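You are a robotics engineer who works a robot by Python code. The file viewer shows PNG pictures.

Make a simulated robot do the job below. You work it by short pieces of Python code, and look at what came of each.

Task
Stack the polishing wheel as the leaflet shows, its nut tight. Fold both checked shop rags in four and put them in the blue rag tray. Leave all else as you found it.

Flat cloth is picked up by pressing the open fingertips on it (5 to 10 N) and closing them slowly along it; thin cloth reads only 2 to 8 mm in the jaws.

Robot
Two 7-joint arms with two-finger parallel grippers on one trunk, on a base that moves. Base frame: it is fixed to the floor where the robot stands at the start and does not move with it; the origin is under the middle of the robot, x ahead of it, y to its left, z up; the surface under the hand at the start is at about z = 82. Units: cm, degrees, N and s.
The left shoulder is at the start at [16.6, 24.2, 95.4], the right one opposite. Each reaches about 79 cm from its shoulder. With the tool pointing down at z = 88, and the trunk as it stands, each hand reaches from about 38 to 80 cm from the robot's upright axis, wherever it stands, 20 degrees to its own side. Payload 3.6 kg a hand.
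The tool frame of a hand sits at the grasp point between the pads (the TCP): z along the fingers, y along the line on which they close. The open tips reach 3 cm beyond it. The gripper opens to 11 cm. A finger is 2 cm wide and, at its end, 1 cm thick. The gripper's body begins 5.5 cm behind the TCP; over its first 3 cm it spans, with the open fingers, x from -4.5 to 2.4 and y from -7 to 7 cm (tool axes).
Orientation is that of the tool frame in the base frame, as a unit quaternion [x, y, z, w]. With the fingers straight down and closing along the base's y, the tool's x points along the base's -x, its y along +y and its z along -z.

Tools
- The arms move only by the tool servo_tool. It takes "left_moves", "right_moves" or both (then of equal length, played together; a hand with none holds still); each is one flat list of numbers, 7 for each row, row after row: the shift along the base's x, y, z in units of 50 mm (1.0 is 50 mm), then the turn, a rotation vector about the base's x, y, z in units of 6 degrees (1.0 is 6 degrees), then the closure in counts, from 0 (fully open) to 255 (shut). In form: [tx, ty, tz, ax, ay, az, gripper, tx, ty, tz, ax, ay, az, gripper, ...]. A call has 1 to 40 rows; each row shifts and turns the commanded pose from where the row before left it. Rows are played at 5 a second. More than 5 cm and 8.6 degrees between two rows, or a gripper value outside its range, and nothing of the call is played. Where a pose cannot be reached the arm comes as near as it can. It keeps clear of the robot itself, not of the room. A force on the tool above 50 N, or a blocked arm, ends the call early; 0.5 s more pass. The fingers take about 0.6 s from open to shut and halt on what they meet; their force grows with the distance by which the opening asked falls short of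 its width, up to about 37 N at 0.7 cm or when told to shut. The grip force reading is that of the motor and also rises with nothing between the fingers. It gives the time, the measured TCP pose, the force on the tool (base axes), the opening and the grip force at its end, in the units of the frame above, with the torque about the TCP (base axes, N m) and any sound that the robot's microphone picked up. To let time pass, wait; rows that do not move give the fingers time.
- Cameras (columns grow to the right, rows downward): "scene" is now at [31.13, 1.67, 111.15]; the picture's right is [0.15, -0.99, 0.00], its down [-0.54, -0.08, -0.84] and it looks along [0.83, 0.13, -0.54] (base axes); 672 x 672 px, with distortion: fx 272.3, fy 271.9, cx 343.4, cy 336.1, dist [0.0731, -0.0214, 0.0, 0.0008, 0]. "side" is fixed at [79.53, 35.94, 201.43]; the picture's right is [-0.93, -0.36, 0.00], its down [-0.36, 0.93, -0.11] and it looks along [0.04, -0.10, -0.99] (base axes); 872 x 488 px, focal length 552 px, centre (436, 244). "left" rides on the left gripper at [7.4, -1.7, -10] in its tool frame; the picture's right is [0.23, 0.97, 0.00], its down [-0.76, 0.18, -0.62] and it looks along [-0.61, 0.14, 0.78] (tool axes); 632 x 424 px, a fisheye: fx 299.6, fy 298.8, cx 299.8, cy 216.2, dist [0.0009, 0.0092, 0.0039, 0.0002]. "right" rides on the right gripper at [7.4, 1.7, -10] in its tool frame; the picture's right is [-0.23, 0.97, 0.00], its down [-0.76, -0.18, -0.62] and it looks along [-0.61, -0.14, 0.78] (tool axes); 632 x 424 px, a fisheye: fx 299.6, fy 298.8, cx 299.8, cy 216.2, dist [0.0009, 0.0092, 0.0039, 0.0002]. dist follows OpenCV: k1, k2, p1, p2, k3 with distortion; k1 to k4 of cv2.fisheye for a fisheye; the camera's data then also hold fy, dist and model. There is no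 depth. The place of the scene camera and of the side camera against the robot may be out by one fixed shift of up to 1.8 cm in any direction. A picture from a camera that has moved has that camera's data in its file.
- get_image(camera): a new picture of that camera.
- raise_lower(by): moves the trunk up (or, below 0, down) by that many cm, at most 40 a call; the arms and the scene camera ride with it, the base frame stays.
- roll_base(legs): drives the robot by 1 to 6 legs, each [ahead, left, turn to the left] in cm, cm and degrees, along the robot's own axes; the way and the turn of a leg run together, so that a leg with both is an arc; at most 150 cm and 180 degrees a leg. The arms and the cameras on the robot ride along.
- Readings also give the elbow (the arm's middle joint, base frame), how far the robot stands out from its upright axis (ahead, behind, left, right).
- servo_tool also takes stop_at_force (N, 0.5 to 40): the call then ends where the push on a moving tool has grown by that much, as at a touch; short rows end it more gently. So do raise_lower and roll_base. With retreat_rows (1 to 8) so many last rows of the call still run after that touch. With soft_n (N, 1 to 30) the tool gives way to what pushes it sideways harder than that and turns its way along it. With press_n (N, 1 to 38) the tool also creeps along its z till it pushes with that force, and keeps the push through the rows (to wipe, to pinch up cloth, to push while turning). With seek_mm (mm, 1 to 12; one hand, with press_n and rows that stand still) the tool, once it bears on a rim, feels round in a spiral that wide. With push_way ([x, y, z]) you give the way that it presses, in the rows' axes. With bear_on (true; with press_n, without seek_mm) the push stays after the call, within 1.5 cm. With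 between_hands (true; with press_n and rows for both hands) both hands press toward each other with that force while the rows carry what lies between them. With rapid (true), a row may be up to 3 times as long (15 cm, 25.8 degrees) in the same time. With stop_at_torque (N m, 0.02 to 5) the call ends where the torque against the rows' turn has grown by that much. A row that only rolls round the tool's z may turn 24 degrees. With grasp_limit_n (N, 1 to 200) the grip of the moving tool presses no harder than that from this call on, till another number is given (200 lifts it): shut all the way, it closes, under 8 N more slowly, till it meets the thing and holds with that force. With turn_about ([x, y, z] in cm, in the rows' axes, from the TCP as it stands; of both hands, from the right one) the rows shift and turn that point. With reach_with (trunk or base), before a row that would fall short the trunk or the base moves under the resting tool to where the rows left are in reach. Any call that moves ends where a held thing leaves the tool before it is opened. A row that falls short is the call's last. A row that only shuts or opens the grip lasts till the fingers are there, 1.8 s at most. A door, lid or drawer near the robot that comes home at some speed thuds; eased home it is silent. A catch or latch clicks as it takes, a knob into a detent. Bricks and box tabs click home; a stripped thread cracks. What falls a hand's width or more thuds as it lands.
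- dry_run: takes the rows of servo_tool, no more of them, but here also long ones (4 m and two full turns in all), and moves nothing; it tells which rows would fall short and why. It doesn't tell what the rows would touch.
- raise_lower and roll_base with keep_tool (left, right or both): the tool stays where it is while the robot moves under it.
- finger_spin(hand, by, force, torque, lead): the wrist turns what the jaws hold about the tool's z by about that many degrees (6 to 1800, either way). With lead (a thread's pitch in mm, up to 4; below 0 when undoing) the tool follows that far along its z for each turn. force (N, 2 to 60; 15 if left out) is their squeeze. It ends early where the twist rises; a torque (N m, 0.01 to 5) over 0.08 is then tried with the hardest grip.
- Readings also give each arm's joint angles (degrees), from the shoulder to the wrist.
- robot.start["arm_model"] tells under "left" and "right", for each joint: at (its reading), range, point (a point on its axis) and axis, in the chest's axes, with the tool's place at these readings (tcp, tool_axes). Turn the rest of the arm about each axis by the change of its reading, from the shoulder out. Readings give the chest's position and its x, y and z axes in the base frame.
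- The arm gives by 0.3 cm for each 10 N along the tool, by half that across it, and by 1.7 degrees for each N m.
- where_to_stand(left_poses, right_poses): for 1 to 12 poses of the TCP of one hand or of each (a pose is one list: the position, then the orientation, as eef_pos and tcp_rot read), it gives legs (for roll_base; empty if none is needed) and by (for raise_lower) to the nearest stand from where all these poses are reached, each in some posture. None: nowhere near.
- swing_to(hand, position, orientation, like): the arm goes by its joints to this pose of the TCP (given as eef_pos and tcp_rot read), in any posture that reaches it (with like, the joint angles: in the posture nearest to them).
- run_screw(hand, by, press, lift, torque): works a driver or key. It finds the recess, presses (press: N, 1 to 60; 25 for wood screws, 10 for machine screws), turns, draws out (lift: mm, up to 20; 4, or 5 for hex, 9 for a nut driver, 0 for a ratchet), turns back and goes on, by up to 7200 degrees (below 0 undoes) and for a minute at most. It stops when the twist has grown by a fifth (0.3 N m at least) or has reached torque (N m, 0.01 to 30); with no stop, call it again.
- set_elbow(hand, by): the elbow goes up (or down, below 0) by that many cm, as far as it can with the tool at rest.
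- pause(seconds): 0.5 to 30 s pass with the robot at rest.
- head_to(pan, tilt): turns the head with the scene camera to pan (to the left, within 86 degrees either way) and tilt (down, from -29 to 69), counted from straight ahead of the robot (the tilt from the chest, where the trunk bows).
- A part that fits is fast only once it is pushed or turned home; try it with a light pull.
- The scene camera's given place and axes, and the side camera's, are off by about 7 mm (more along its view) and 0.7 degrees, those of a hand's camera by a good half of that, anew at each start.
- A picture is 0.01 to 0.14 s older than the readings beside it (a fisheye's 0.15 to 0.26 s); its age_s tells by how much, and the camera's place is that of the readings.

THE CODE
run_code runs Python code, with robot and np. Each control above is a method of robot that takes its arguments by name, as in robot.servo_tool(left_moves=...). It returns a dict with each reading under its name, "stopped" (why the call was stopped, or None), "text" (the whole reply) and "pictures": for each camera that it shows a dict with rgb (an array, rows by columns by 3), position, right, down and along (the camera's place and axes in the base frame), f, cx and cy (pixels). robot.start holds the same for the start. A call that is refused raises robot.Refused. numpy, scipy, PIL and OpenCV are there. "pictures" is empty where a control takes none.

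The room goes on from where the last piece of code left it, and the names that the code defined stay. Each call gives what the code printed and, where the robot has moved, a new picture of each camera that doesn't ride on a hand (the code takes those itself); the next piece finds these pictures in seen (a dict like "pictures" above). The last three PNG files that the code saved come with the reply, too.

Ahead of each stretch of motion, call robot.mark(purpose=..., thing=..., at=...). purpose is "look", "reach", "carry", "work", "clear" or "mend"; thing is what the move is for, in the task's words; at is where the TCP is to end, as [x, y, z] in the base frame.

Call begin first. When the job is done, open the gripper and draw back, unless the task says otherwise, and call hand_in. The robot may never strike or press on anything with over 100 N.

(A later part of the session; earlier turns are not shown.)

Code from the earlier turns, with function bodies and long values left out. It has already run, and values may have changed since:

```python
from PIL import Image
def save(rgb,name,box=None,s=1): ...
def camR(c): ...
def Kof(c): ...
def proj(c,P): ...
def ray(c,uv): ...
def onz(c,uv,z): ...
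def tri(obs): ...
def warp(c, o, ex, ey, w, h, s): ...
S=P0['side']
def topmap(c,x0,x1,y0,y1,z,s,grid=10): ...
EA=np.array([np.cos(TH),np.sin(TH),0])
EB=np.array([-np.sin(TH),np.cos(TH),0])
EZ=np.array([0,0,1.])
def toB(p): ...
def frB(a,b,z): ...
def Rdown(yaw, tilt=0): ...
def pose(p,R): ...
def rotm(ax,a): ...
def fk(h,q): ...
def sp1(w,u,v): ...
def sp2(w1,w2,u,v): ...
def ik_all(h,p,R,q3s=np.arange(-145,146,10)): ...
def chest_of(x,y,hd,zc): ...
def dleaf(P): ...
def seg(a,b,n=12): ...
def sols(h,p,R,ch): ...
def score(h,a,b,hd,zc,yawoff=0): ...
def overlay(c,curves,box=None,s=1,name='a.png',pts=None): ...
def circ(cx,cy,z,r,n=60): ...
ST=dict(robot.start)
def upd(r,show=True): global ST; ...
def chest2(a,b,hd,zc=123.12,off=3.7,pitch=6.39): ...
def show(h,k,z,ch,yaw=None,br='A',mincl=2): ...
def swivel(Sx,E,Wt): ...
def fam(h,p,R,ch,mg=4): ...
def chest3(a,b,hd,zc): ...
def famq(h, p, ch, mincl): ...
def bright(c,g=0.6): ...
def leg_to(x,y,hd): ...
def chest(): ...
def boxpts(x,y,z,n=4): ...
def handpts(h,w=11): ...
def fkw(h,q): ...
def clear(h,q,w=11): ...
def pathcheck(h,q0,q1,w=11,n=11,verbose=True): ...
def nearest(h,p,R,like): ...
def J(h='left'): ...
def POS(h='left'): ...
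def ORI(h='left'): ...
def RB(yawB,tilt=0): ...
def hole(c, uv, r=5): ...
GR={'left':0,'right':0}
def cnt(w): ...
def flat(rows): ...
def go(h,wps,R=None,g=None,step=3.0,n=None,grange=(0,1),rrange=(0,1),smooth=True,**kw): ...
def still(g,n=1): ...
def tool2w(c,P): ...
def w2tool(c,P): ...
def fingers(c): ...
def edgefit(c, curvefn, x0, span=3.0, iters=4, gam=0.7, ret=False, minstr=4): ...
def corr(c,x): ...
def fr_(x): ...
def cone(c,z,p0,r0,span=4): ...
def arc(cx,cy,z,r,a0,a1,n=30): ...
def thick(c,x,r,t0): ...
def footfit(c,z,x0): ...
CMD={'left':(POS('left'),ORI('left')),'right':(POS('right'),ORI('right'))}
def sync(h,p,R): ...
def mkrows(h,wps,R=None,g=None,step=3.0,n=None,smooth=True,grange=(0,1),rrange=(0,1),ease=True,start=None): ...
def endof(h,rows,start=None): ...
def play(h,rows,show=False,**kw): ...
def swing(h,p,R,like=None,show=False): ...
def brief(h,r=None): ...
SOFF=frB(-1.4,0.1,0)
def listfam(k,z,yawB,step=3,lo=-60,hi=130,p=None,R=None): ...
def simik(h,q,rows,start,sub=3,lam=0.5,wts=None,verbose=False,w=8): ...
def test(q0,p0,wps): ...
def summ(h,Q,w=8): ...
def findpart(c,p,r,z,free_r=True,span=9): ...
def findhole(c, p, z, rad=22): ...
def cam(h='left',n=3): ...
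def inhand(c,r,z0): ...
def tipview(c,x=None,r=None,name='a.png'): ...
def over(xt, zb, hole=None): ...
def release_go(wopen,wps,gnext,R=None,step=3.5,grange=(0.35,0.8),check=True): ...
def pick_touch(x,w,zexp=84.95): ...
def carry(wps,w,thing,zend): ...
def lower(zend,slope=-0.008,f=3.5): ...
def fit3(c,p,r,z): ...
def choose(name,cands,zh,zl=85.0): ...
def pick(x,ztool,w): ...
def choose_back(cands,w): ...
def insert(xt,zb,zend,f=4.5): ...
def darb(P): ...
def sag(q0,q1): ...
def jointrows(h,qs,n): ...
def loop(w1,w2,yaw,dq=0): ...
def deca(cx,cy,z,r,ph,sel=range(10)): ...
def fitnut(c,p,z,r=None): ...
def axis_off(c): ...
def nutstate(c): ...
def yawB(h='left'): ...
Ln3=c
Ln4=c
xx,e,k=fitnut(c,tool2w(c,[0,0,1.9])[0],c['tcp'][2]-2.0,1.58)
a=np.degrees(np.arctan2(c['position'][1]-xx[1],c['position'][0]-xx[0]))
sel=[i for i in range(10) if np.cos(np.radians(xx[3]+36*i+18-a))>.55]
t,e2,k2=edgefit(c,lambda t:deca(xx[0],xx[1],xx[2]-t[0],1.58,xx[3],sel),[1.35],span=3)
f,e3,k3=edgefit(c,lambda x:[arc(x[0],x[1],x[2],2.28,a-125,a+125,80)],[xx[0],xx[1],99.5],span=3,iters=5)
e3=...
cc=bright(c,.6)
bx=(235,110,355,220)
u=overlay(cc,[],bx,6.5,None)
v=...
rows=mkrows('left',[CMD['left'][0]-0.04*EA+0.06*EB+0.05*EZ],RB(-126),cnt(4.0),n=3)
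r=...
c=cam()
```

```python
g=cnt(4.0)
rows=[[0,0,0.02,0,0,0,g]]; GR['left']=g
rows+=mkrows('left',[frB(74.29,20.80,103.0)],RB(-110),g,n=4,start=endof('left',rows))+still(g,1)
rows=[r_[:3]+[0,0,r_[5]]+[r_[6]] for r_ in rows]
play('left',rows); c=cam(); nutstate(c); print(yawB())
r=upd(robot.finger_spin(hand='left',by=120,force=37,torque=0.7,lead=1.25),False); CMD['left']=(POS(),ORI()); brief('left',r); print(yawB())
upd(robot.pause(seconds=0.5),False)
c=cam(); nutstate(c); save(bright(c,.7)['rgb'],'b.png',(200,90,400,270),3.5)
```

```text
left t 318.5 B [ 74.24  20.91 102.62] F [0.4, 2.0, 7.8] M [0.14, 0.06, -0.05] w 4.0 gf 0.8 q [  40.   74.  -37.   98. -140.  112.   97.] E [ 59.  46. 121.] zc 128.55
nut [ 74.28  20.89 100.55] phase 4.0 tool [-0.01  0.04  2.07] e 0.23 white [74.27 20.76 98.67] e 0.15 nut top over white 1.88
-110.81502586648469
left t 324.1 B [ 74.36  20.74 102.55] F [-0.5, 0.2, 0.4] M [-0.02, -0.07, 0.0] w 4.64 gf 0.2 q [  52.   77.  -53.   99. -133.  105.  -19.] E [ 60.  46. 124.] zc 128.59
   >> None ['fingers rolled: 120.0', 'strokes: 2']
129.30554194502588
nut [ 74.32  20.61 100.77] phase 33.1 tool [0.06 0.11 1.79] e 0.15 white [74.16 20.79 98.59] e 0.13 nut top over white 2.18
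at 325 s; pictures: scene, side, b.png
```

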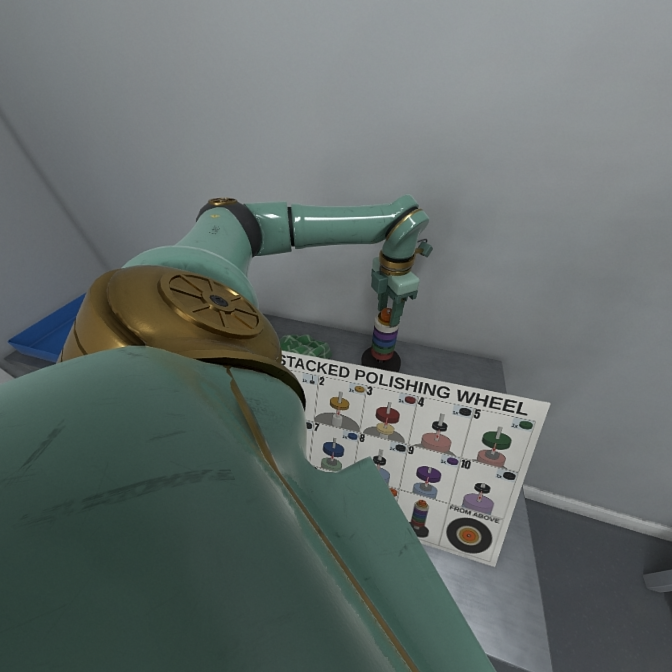

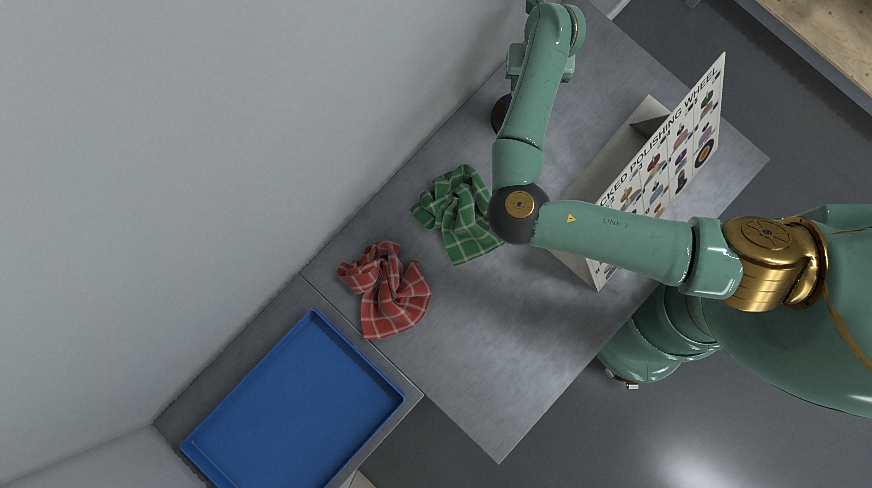

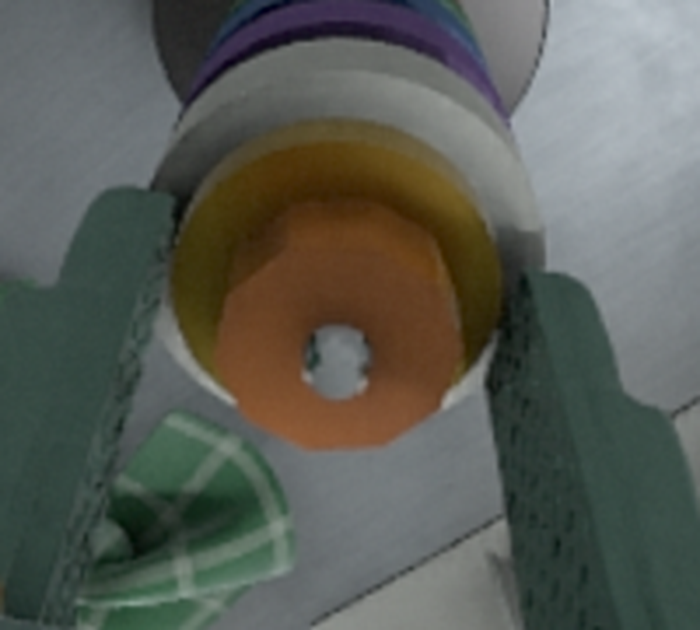

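```python
Ln5=c; ims=[]
for cc in (Ln3,Ln4,Ln5):
    xx,e,k=fitnut(cc,tool2w(cc,[0,0,1.9])[0],cc['tcp'][2]-1.9,1.58)
    a=np.degrees(np.arctan2(cc['position'][1]-xx[1],cc['position'][0]-xx[0]))
    out=[]
    for h0 in (0.2,0.4,0.6):
        hh,e2,k2=edgefit(cc,lambda x:[arc(xx[0],xx[1],xx[2]+x[0],.34,a+130,a+230,20)],[h0],span=3,iters=4); out.append(round(hh[0],3))
    print(toB(xx[:3]),round(e,2),out)
    u,v=proj(cc,xx[:3])[0]; bx=(int(u)-45,int(v)-50,int(u)+45,int(v)+40)
    ims.append(np.asarray(overlay(bright(cc,.6),deca(*xx[:3],1.58,xx[3])+[circ(xx[0],xx[1],xx[2]+out[1],.34)],bx,6,None)))
Image.fromarray(np.hstack(ims)).save('a.png')
```

```text
[ 74.27  20.79 101.32] 0.09 [np.float64(0.153), np.float64(0.153), np.float64(0.153)]
[ 74.22  20.77 101.02] 0.13 [np.float64(0.469), np.float64(0.469), np.float64(0.469)]
[ 74.3   20.63 100.71] 0.2 [np.float64(0.257), np.float64(0.371), np.float64(0.376)]
at 325 s; pictures: a.png
```

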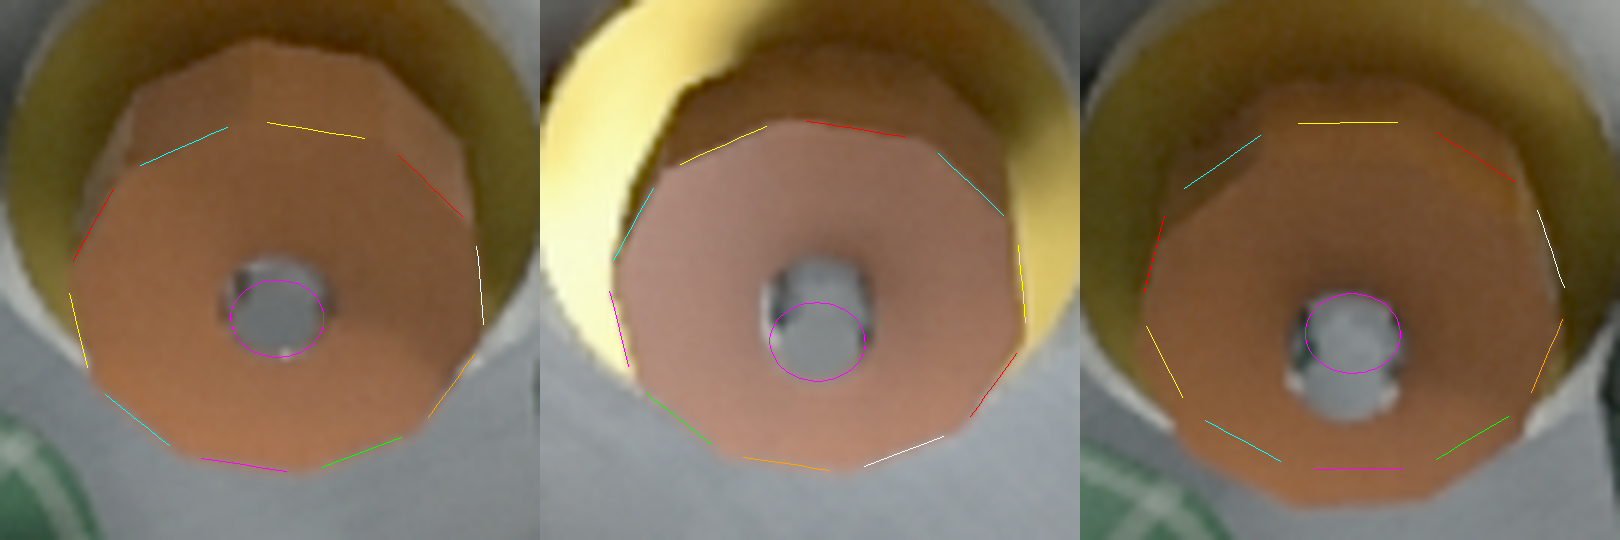

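```python
def nutfit2(cc,z0=101.0):
    u=proj(cc,frB(74.27,20.8,z0))[0]; best=None
    for dz in (-.15,0,.15):
        r_=fitnut(cc,frB(74.27,20.8,0),z0+dz,1.58)
        if best is None or r_[1]/max(r_[2],.1)<best[1]/max(best[2],.1): best=r_
    xx=best[0]; a=np.degrees(np.arctan2(cc['position'][1]-xx[1],cc['position'][0]-xx[0]))
    hh,e2,k2=edgefit(cc,lambda x:[arc(xx[0],xx[1],xx[2]+x[0],.34,a+130,a+230,20)],[.5],span=3,iters=4)
    print('nut',toB(xx[:3]),'phase %.1f e %.2f proud %.3f'%(xx[3]%36,best[1],hh[0]),'tool',w2tool(cc,xx[:3])[0])
    u,v=proj(cc,xx[:3])[0]; bx=(int(u)-45,int(v)-50,int(u)+45,int(v)+40)
    return np.asarray(overlay(bright(cc,.6),deca(*xx[:3],1.58,xx[3])+[circ(xx[0],xx[1],xx[2]+hh[0],.34)],bx,6,None))
Image.fromarray(np.hstack([nutfit2(Ln4),nutfit2(Ln5)])).save('a.png')
a1=warp(bright(S,.6),frB(74.3+8,20.8+8,83.7)-SOFF,-EB,-EA,16,16,30); a2=warp(bright(seen['side'],.6),frB(74.3+8,20.8+8,83.7)-SOFF,-EB,-EA,16,16,30)
b1=warp(bright(Ln3,.6),frB(74.3+8,20.8+8,83.7),-EB,-EA,16,16,30); b2=warp(bright(Ln5,.6),frB(74.3+8,20.8+8,83.7),-EB,-EA,16,16,30)
Image.fromarray(np.hstack([b1,b2])).save('b.png')
```

```text
nut [ 74.22  20.77 101.02] phase 32.0 e 0.13 proud 0.469 tool [ 0.   -0.09  1.92]
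nut [ 74.22  20.76 100.99] phase 34.9 e 0.14 proud 0.489 tool [-0.12  0.1   1.57]
at 325 s; pictures: a.png, b.png
```

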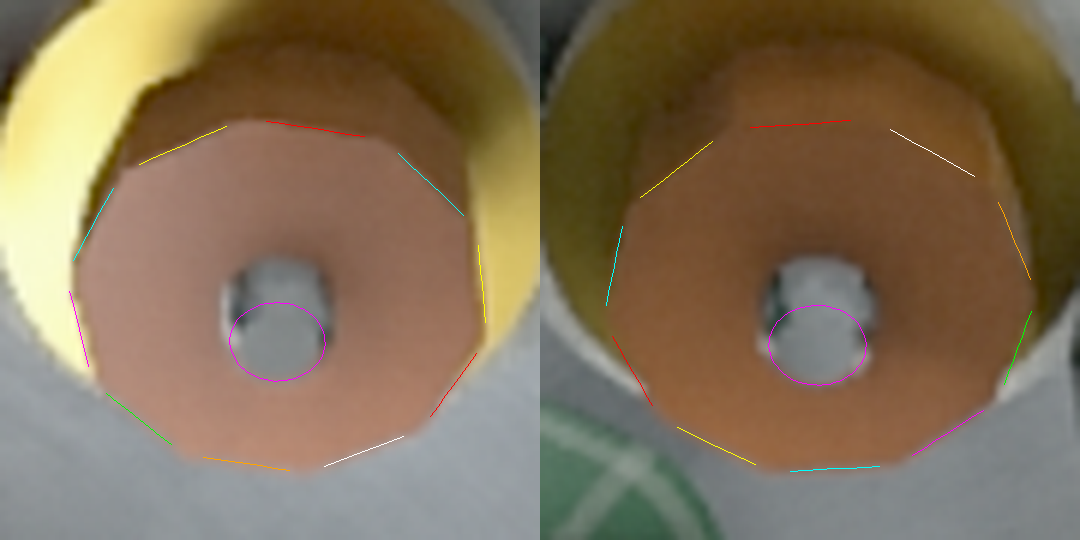

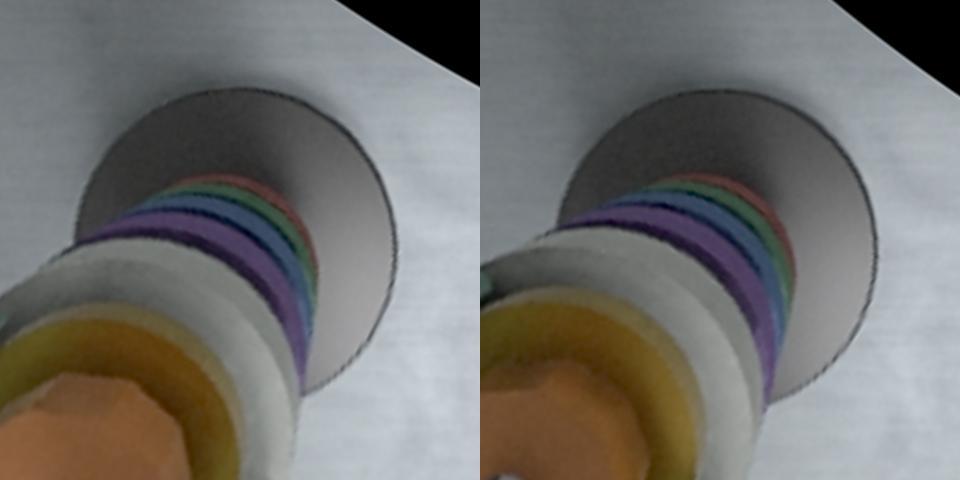

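```python
GR['left']=cnt(4.6)
# flats: phase 34.9 -> normal (bench) 2.8 mod 36 ; closing direction = yaw+90
rows=mkrows('left',[frB(74.27,20.78,103.0)],RB(-159.2),cnt(4.0),n=4); rows=[r_[:3]+[0,0,r_[5]]+[r_[6]] for r_ in rows]
play('left',rows); play('left',still(255,2)); print(yawB()); c0=cam(); i0=nutfit2(c0)
r=play('left',[[0,0,0,0,0,-1.25,255]]*4,stop_at_torque=0.7); print(yawB())
r=upd(robot.pause(seconds=0.5),False); brief('left',r)
c1=cam(); i1=nutfit2(c1); Image.fromarray(np.hstack([i0,i1])).save('a.png')
```

```text
left t 325.8 B [ 74.3   20.83 103.03] F [-0.4, 0.2, 0.3] M [-0.03, -0.05, 0.01] w 3.96 gf 0.0 q [  46.   76.  -45.   99. -136.  110.   50.] E [ 59.  46. 123.] zc 128.59
left t 326.8 B [ 74.28  20.78 103.02] F [0.8, 0.7, 2.2] M [0.08, -0.13, -0.11] w 3.02 gf 36.7 q [  46.   76.  -45.   99. -136.  110.   50.] E [ 59.  46. 123.] zc 128.59
200.63921012189337
nut [ 74.21  20.77 100.95] phase 34.4 e 0.13 proud 0.483 tool [-0.07  0.01  2.07]
left t 328.3 B [ 74.24  20.73 103.03] F [-0.2, 1.3, 1.1] M [0.0, -0.06, 0.16] w 3.02 gf 37.2 q [  49.   76.  -48.   99. -135.  108.   21.] E [ 60.  46. 123.] zc 128.59
170.79610914058617
left t 328.8 B [ 74.24  20.73 103.03] F [-0.4, 1.9, 1.7] M [0.27, -0.19, -0.01] w 3.02 gf 37.3 q [  49.   76.  -48.   99. -135.  108.   21.] E [ 60.  46. 123.] zc 128.59
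nut [ 74.29  20.74 101.08] phase 32.1 e 0.16 proud 0.482 tool [ 0.05 -0.01  1.95]
at 329 s; pictures: scene, side, a.png
```

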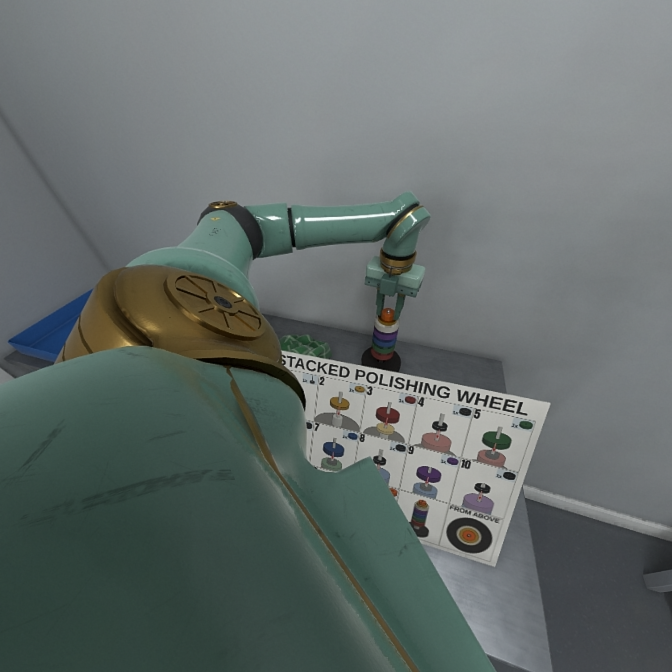

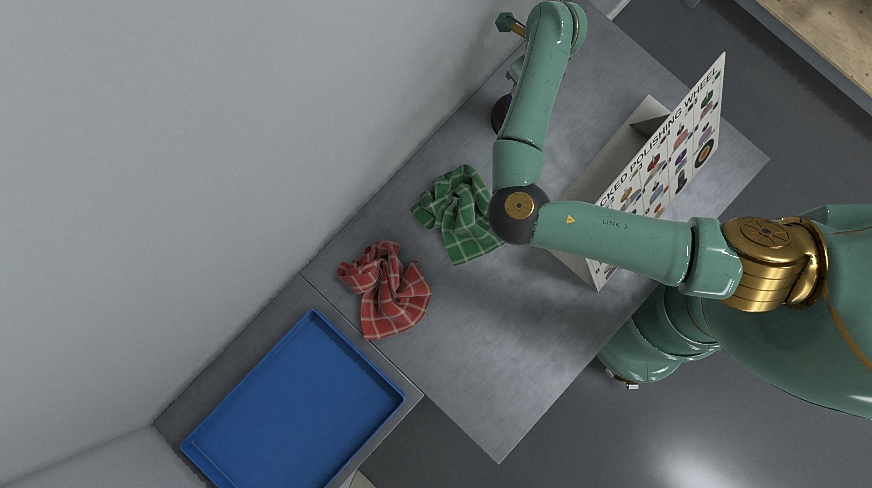

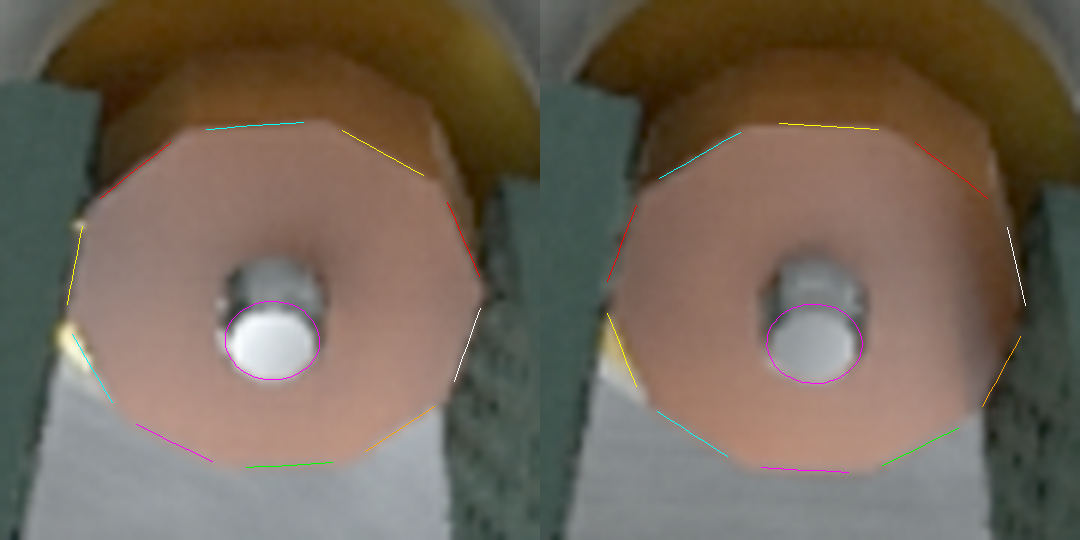

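```python
import inspect
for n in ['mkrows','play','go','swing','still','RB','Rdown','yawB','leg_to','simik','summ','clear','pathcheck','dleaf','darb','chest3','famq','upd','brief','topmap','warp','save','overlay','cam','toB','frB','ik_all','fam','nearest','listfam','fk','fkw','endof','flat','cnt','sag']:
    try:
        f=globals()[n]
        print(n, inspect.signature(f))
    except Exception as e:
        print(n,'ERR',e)
print(CMD['left'][0], GR)
print(ST.keys())
print(toB(POS('left')), yawB('left'), J('left'))
```

```text
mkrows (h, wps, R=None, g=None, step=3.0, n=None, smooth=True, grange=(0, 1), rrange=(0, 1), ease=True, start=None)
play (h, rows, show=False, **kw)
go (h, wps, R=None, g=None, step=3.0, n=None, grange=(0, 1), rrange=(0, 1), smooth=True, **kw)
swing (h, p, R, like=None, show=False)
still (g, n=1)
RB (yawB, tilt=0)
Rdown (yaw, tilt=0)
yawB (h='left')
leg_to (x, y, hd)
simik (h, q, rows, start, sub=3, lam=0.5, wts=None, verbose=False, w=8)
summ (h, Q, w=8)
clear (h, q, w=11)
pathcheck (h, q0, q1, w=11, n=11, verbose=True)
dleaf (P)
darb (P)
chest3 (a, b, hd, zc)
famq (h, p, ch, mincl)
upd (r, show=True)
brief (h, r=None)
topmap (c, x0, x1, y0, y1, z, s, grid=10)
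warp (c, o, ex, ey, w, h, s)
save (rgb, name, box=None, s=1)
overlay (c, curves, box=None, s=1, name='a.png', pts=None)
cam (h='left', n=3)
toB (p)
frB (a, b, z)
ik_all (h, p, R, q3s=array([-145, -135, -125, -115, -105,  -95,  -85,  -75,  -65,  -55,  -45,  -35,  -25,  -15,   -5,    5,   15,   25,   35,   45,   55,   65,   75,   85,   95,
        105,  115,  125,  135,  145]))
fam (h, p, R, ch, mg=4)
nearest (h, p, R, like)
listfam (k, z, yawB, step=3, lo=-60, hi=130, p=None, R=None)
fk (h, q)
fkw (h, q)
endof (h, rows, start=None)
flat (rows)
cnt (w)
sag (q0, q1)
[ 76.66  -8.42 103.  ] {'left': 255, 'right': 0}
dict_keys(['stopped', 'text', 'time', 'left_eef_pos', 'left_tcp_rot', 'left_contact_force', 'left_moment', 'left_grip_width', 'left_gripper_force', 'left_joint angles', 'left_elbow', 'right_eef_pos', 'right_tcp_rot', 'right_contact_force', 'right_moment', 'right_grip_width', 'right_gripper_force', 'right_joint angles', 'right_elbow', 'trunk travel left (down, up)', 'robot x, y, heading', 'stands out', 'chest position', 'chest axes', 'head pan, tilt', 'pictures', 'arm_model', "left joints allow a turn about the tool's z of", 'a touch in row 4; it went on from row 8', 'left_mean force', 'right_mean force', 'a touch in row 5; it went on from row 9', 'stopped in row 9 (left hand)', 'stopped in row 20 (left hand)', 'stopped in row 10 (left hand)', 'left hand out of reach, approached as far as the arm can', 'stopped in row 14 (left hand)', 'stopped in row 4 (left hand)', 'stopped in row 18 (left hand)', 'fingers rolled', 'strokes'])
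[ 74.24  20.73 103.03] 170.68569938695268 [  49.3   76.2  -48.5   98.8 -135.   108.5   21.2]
at 329 s; pictures: none, as the robot has not moved
```

```python
r=robot.get_image(camera='side')
c=r['pictures']['side']
print({k:v for k,v in c.items() if k!='rgb'})
save(c['rgb'],'side.png',s=2)
print(ST['text'])
```

```text
{'position': array([ 79.53,  35.94, 201.43]), 'right': array([-0.93, -0.36,  0.  ]), 'down': array([-0.36,  0.93, -0.11]), 'along': array([ 0.04, -0.1 , -0.99]), 'f': 552.4, 'cx': 436.0, 'cy': 244.0, 'age_s': 0.095}
time: 328.8
left_eef_pos: [76.61, -8.46, 103.03]
left_tcp_rot: [0.963, -0.269, 0.002, -0.003]
left_contact_force: [-0.4, 1.9, 1.7]
left_mean force: [-0.35, 1.82, 1.53]
left_moment: [0.27, -0.19, -0.01]
left_grip_width: 3.02
left_gripper_force: 37.3
left_joint angles: [49.3, 76.2, -48.5, 98.8, -135.0, 108.5, 21.2]
left_elbow: [72.21, 20.09, 123.09]
right_eef_pos: [22.76, -22.31, 129.09]
right_tcp_rot: [0.558, 0.83, -0.004, 0.001]
right_contact_force: [0.3, 0.3, -0.3]
right_mean force: [0.44, 0.36, -0.2]
right_moment: [-0.05, 0.05, 0.0]
right_grip_width: 11.02
right_gripper_force: 0.0
right_joint angles: [128.2, 27.4, -89.9, 111.1, -94.5, 115.0, -133.7]
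right_elbow: [-5.4, -28.11, 144.7]
trunk travel left (down, up): [-39.9, 36.4]
robot x, y, heading: [17.68, 11.88, -68.0]
stands out: [48.0, 29.0, 60.0, 41.0]
chest position: [18.38, 9.45, 128.59]
chest axes: [[0.3696, -0.9263, -0.0736], [0.9288, 0.3706, -0.0002], [0.0274, -0.0683, 0.9973]]
head pan, tilt: [61.9, 44.9]
at 329 s; pictures: side.png
```

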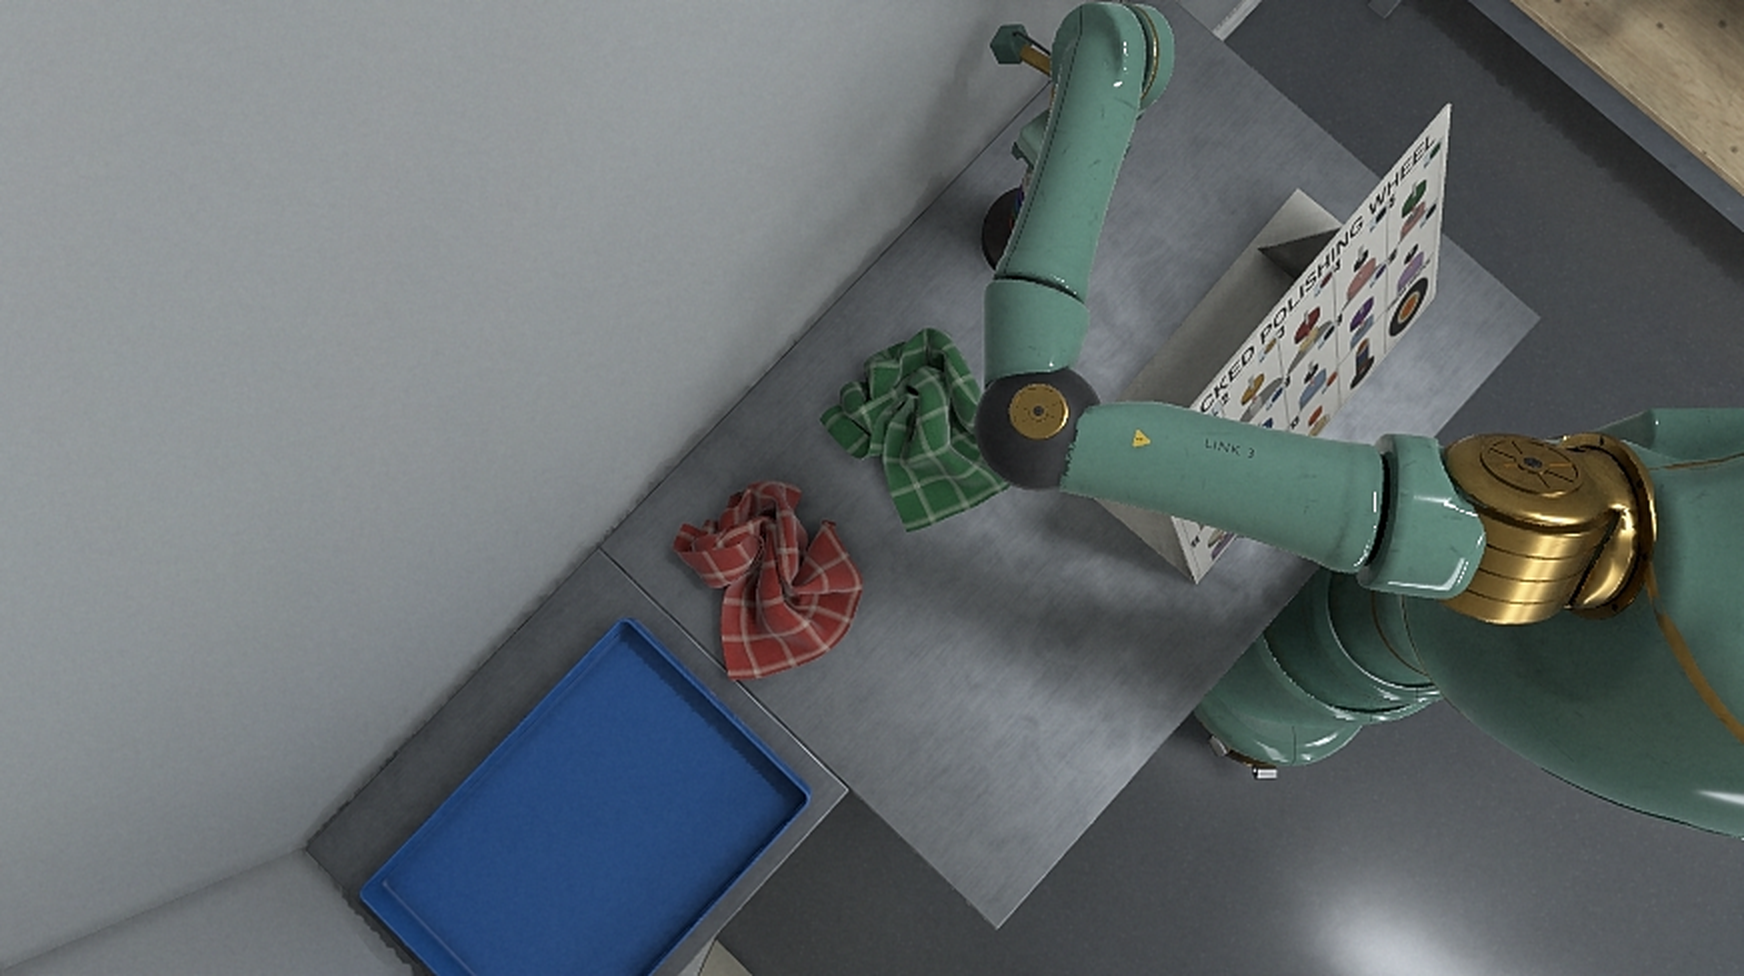

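```python
import cv2
from PIL import Image
def sideavg(n=6):
    acc=None
    for i in range(n):
        c=robot.get_image(camera='side')['pictures']['side']
        acc=c['rgb'].astype(float) if acc is None else acc+c['rgb']
    c=dict(c); c['rgb']=(acc/n).clip(0,255).astype(np.uint8)
    c['position']=np.array(c['position'])+SOFF
    return c
def benchmap(c,a0,a1,b0,b1,z=82.2,s=20,name='m.png',grid=5,gain=1.0,pts=None,lines=None):
    # picture: up = +a, left = +b
    W=int((b1-b0)*s);H=int((a1-a0)*s)
    bb,aa=np.meshgrid(b1-(np.arange(W)+.5)/s,a1-(np.arange(H)+.5)/s)
    P=aa[...,None]*np.array(EA)[:3]+bb[...,None]*np.array(EB)[:3]
    P[...,2]=z
    uv=proj(c,P.reshape(-1,3)).reshape(H,W,2).astype(np.float32)
    im=cv2.remap(c['rgb'],uv[...,0],uv[...,1],cv2.INTER_CUBIC)
    im=(255*(im/255.)**(1/gain)).astype(np.uint8).copy()
    px=lambda a,b:(int(round((b1-b)*s)),int(round((a1-a)*s)))
    if grid:
        for a in np.arange(np.ceil(a0/grid)*grid,a1,grid):
            cv2.putText(im,'%d'%a,(2,px(a,0)[1]+4),cv2.FONT_HERSHEY_SIMPLEX,0.45,(255,255,0),1)
            for b in np.arange(np.ceil(b0/grid)*grid,b1,grid):
                cv2.drawMarker(im,px(a,b),(255,255,0),cv2.MARKER_CROSS,5,1)
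        for b in np.arange(np.ceil(b0/grid)*grid,b1,grid):
            cv2.putText(im,'%d'%b,(px(0,b)[0]-9,H-4),cv2.FONT_HERSHEY_SIMPLEX,0.45,(255,255,0),1)
    for p in pts or []:
        cv2.circle(im,px(p[0],p[1]),4,(0,255,255),1)
    for L in lines or []:
        cv2.polylines(im,[np.array([px(p[0],p[1]) for p in L])],False,(255,0,255),1)
    if name: Image.fromarray(im).save(name)
    return im
print(EA,EB,SOFF,frB(10,0,0))
c=sideavg()
C0=c
_=benchmap(c,52,86,28,82,z=82.5,s=26,gain=1.3)
cS=dict(S); cS['position']=np.array(S['position'])+SOFF
_=benchmap(cS,52,86,28,82,z=82.5,s=26,gain=1.3,name='m0.png')
```

```text
[ 0.93 -0.37  0.  ] [0.37 0.93 0.  ] [-1.26  0.61  0.  ] [ 9.28 -3.73  0.  ]
at 329 s; pictures: m.png, m0.png
```

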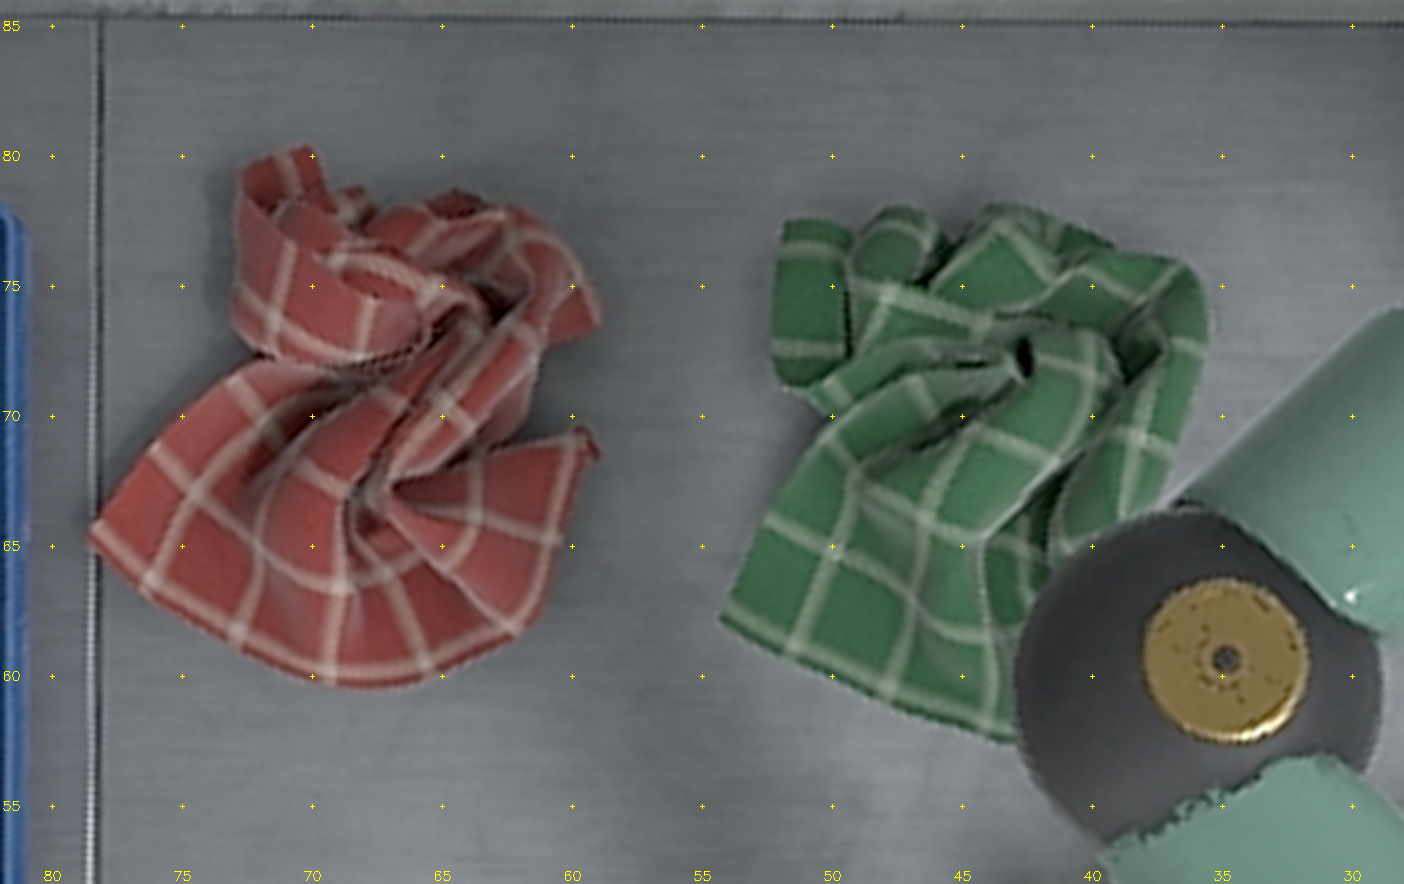

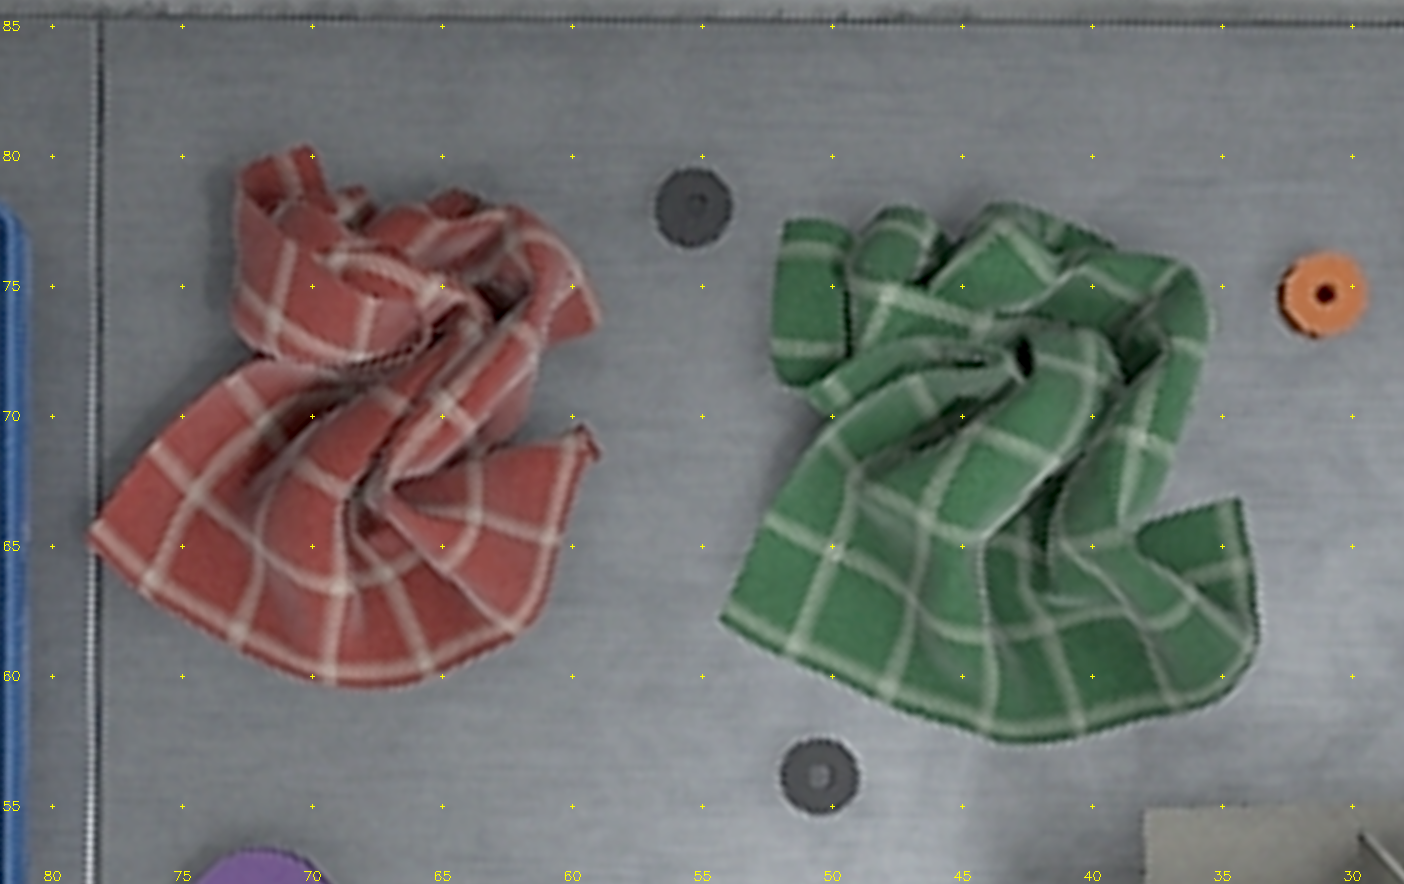

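```python
import pprint
am=robot.start['arm_model']
pprint.pprint(am,width=200)
print(chest3(10,55,0,120))
print(chest())
print(fk('left',J('left')))
```

```text
{'left': {'at': [1.74, 111.48, 59.31, 111.09, -116.67, 148.59, 162.66],
          'axis': [[0.0001, -1.0, -0.0001],
                   [0.9995, 0.0001, 0.031],
                   [0.0114, -0.9305, -0.3661],
                   [0.8743, 0.187, -0.448],
                   [-0.4569, 0.6288, -0.6292],
                   [-0.4414, 0.8259, 0.3509],
                   [-0.405, 0.0007, 0.9143]],
          'point': [[1.92, 17.36, 0.01], [1.92, 24.16, 0.01], [1.82, 32.87, 3.44], [2.98, 52.27, 13.81], [7.67, 48.68, 21.46], [16.62, 36.36, 33.78], [18.85, 36.36, 28.76]],
          'range': [[-66.0, 170.0], [-23.0, 147.0], [-147.0, 147.0], [2.0, 144.0], [-164.0, 164.0], [-164.0, 164.0], [-172.0, 172.0]],
          'slides': [False, False, False, False, False, False, False],
          'tcp': [24.31, 36.35, 16.41],
          'tool_axes': [[-0.9143, -0.004, -0.405], [-0.0034, 1.0, -0.0023], [0.405, -0.0007, -0.9143]]},
 'right': {'at': [147.09, 26.26, -73.37, 129.08, -85.93, 114.81, -109.8],
           'axis': [[0.0001, -1.0, -0.0001],
                    [0.8399, 0.0001, -0.5428],
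                    [0.4868, -0.4425, 0.7531],
                    [-0.8735, -0.2567, 0.4137],
                    [-0.3149, 0.946, -0.0777],
                    [-0.532, 0.2862, -0.7969],
                    [0.4185, -0.0034, -0.9082]],
           'point': [[1.93, -17.38, 0.0], [1.93, -24.18, 0.0], [6.48, -28.33, 7.05], [17.08, -35.48, 24.99], [15.27, -26.19, 26.92], [9.1, -7.66, 25.4], [11.4, -7.68, 20.4]],
           'range': [[-66.0, 170.0], [-23.0, 147.0], [-147.0, 147.0], [2.0, 144.0], [-164.0, 164.0], [-164.0, 164.0], [-172.0, 172.0]],
           'slides': [False, False, False, False, False, False, False],
           'tcp': [17.05, -7.73, 8.14],
           'tool_axes': [[-0.9082, -0.0066, -0.4184], [-0.0045, 1.0, -0.0058], [0.4185, -0.0034, -0.9082]]}}
(array([ 34.6 ,  45.37, 120.  ]), array([[ 0.92,  0.37,  0.14],
       [-0.37,  0.93, -0.05],
       [-0.15, -0.  ,  0.99]]))
(array([ 18.38,   9.45, 128.59]), array([[ 0.37,  0.93,  0.03],
       [-0.93,  0.37, -0.07],
       [-0.07, -0.  ,  1.  ]]))
(array([ 39.93,  47.41, -22.62]), array([[ 0.8 ,  0.6 ,  0.07],
       [ 0.6 , -0.8 ,  0.01],
       [ 0.06,  0.04, -1.  ]]), array([[ 1.92, 17.36,  0.01],
       [ 1.92, 24.16,  0.01],
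       [ 3.62, 33.25, -1.44],
       [10.43, 53.94, -4.74],
       [20.09, 53.66, -4.7 ],
       [38.58, 47.29, -3.68],
       [38.97, 47.33, -9.15]]), array([[ 0.  , -1.  , -0.  ],
       [ 0.65, -0.  ,  0.76],
       [-0.18, -0.97,  0.16],
       [ 0.  , -0.16, -0.99],
       [-0.94,  0.33, -0.05],
       [-0.27,  0.83,  0.49],
       [-0.07, -0.01,  1.  ]]))
at 329 s; pictures: none, as the robot has not moved
```

```python
print([k for k in robot.start.keys()], robot.start['pictures'].keys())
save(robot.start['pictures']['scene']['rgb'],'sc0.png',s=1.5)
save(seen['scene']['rgb'],'sc1.png',s=1.5)
```

```text
['stopped', 'text', 'time', 'left_eef_pos', 'left_tcp_rot', 'left_contact_force', 'left_moment', 'left_grip_width', 'left_gripper_force', 'left_joint angles', 'left_elbow', 'right_eef_pos', 'right_tcp_rot', 'right_contact_force', 'right_moment', 'right_grip_width', 'right_gripper_force', 'right_joint angles', 'right_elbow', 'trunk travel left (down, up)', 'robot x, y, heading', 'stands out', 'chest position', 'chest axes', 'head pan, tilt', 'pictures', 'arm_model'] dict_keys(['scene', 'right', 'left', 'side'])
at 329 s; pictures: sc0.png, sc1.png
```

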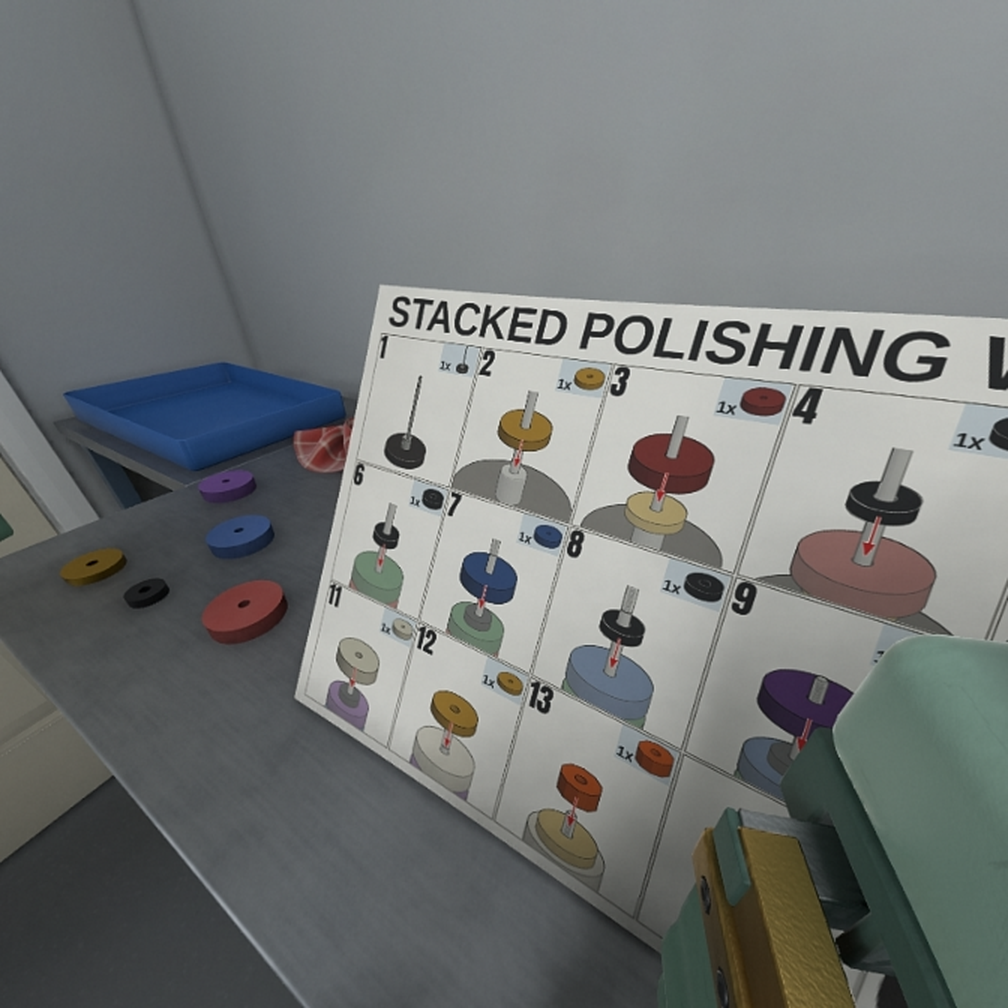

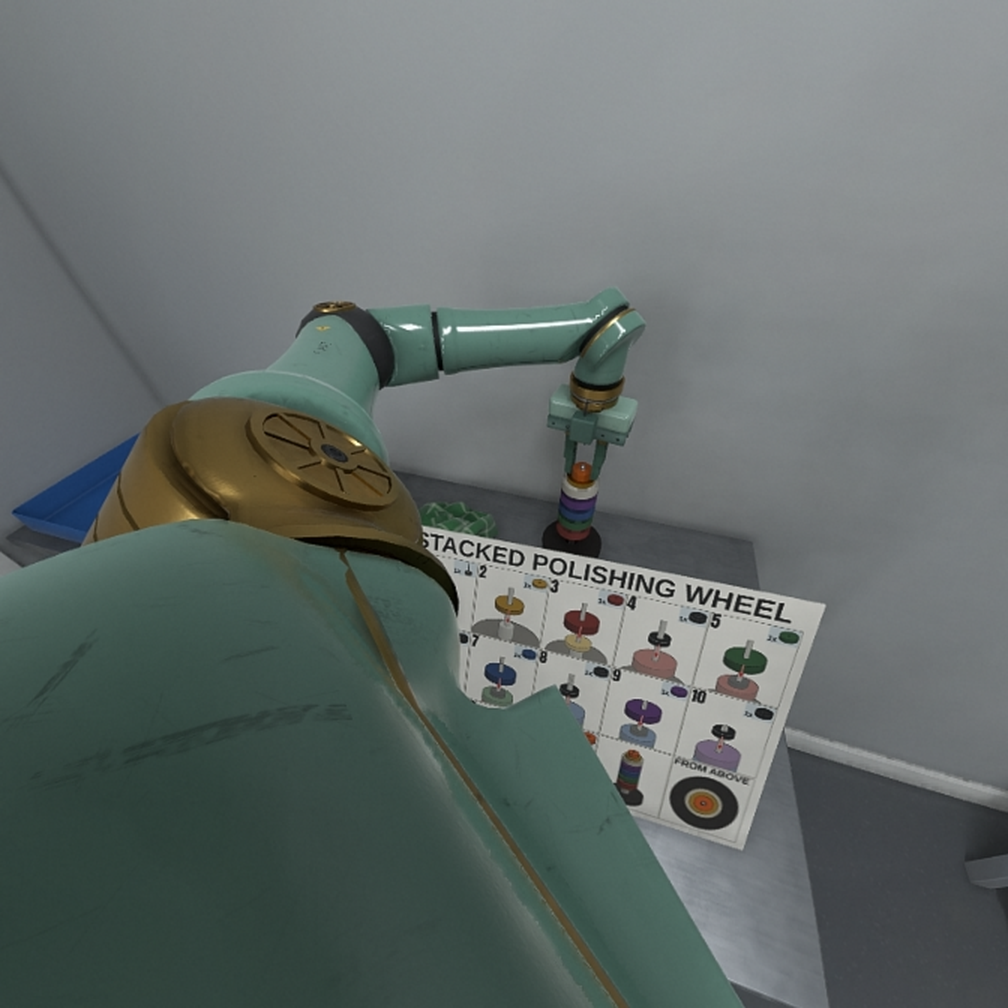

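```python
def best(h,p,R,ch,mg=6):
    f=fam(h,np.asarray(p,float),R,ch,mg)
    f=[s for s in f if s['E'][2]>95 and toB(s['E'])[1]<110]
    if not f: return None
    return max(f,key=lambda s:min(s['cl'],8)+0.15*min(s['m'],25))
keys=[('right',(64.3,36,85),180),('right',(64.3,36,85),100),('left',(63.8,51,85),-115),('right',(67,62.5,85),165),('left',(65.3,74.8,85),-125),
      ('right',(40,46,114),90),('left',(40,72,114),-90),('right',(38,46,85),90),('left',(38,72,85),-90),('left',(64,92,86),0),('left',(64,108,86),0)]
import itertools,time
t0=time.time()
for st in [(10,50,0,123),(10,50,0,112),(10,50,0,130),(8,54,0,115),(10,53,15,120),(10,53,15,112),(4,60,0,108),(10,50,-10,123)]:
    ch=chest3(*st); s=''
    for h,p,y in keys:
        b_=best(h,frB(*p),RB(y),ch)
        s+=' | none ' if b_ is None else ' |%3.0f/%2.0f'%(b_['cl'],b_['m'])
    print(st,s)
print(time.time()-t0)
```

```text
(10, 50, 0, 123)  |  1/23 |  1/23 | 14/24 | none  | 35/26 | 23/19 | none  |  4/24 | 30/10 | 46/26 | none 
(10, 50, 0, 112)  |  1/23 |  1/23 | 14/26 | none  | 35/26 |  8/20 | 38/11 |  7/ 6 | none  | 40/26 | 40/26
(10, 50, 0, 130)  | -0/26 | -0/26 | none  | none  | 35/26 | 23/21 | 38/ 6 |  7/26 | 30/26 | 45/26 | none 
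(8, 54, 0, 115)  |  0/20 |  0/20 | 14/22 | none  | 35/26 | 22/20 | 38/12 |  6/ 8 | none  | 46/26 | 46/26
(10, 53, 15, 120)  |  2/23 |  2/23 | none  |  6/ 8 | 35/25 | none  | 38/19 | none  | 30/17 | 50/26 | none 
(10, 53, 15, 112)  |  4/10 |  4/10 | none  |  4/ 8 | 35/26 | 14/10 | 38/23 | none  | none  | 47/26 | 47/26
(4, 60, 0, 108)  | -3/23 | -3/23 | 14/ 7 |  4/ 8 | 35/26 | 15/26 | 38/26 | none  | none  | 49/26 | 49/26
(10, 50, -10, 123)  | -1/22 | -1/22 | 14/26 | none  | 35/26 | 15/27 | none  |  5/27 | none  | 42/26 | 42/26
3.5423271656036377
at 329 s; pictures: none, as the robot has not moved
```

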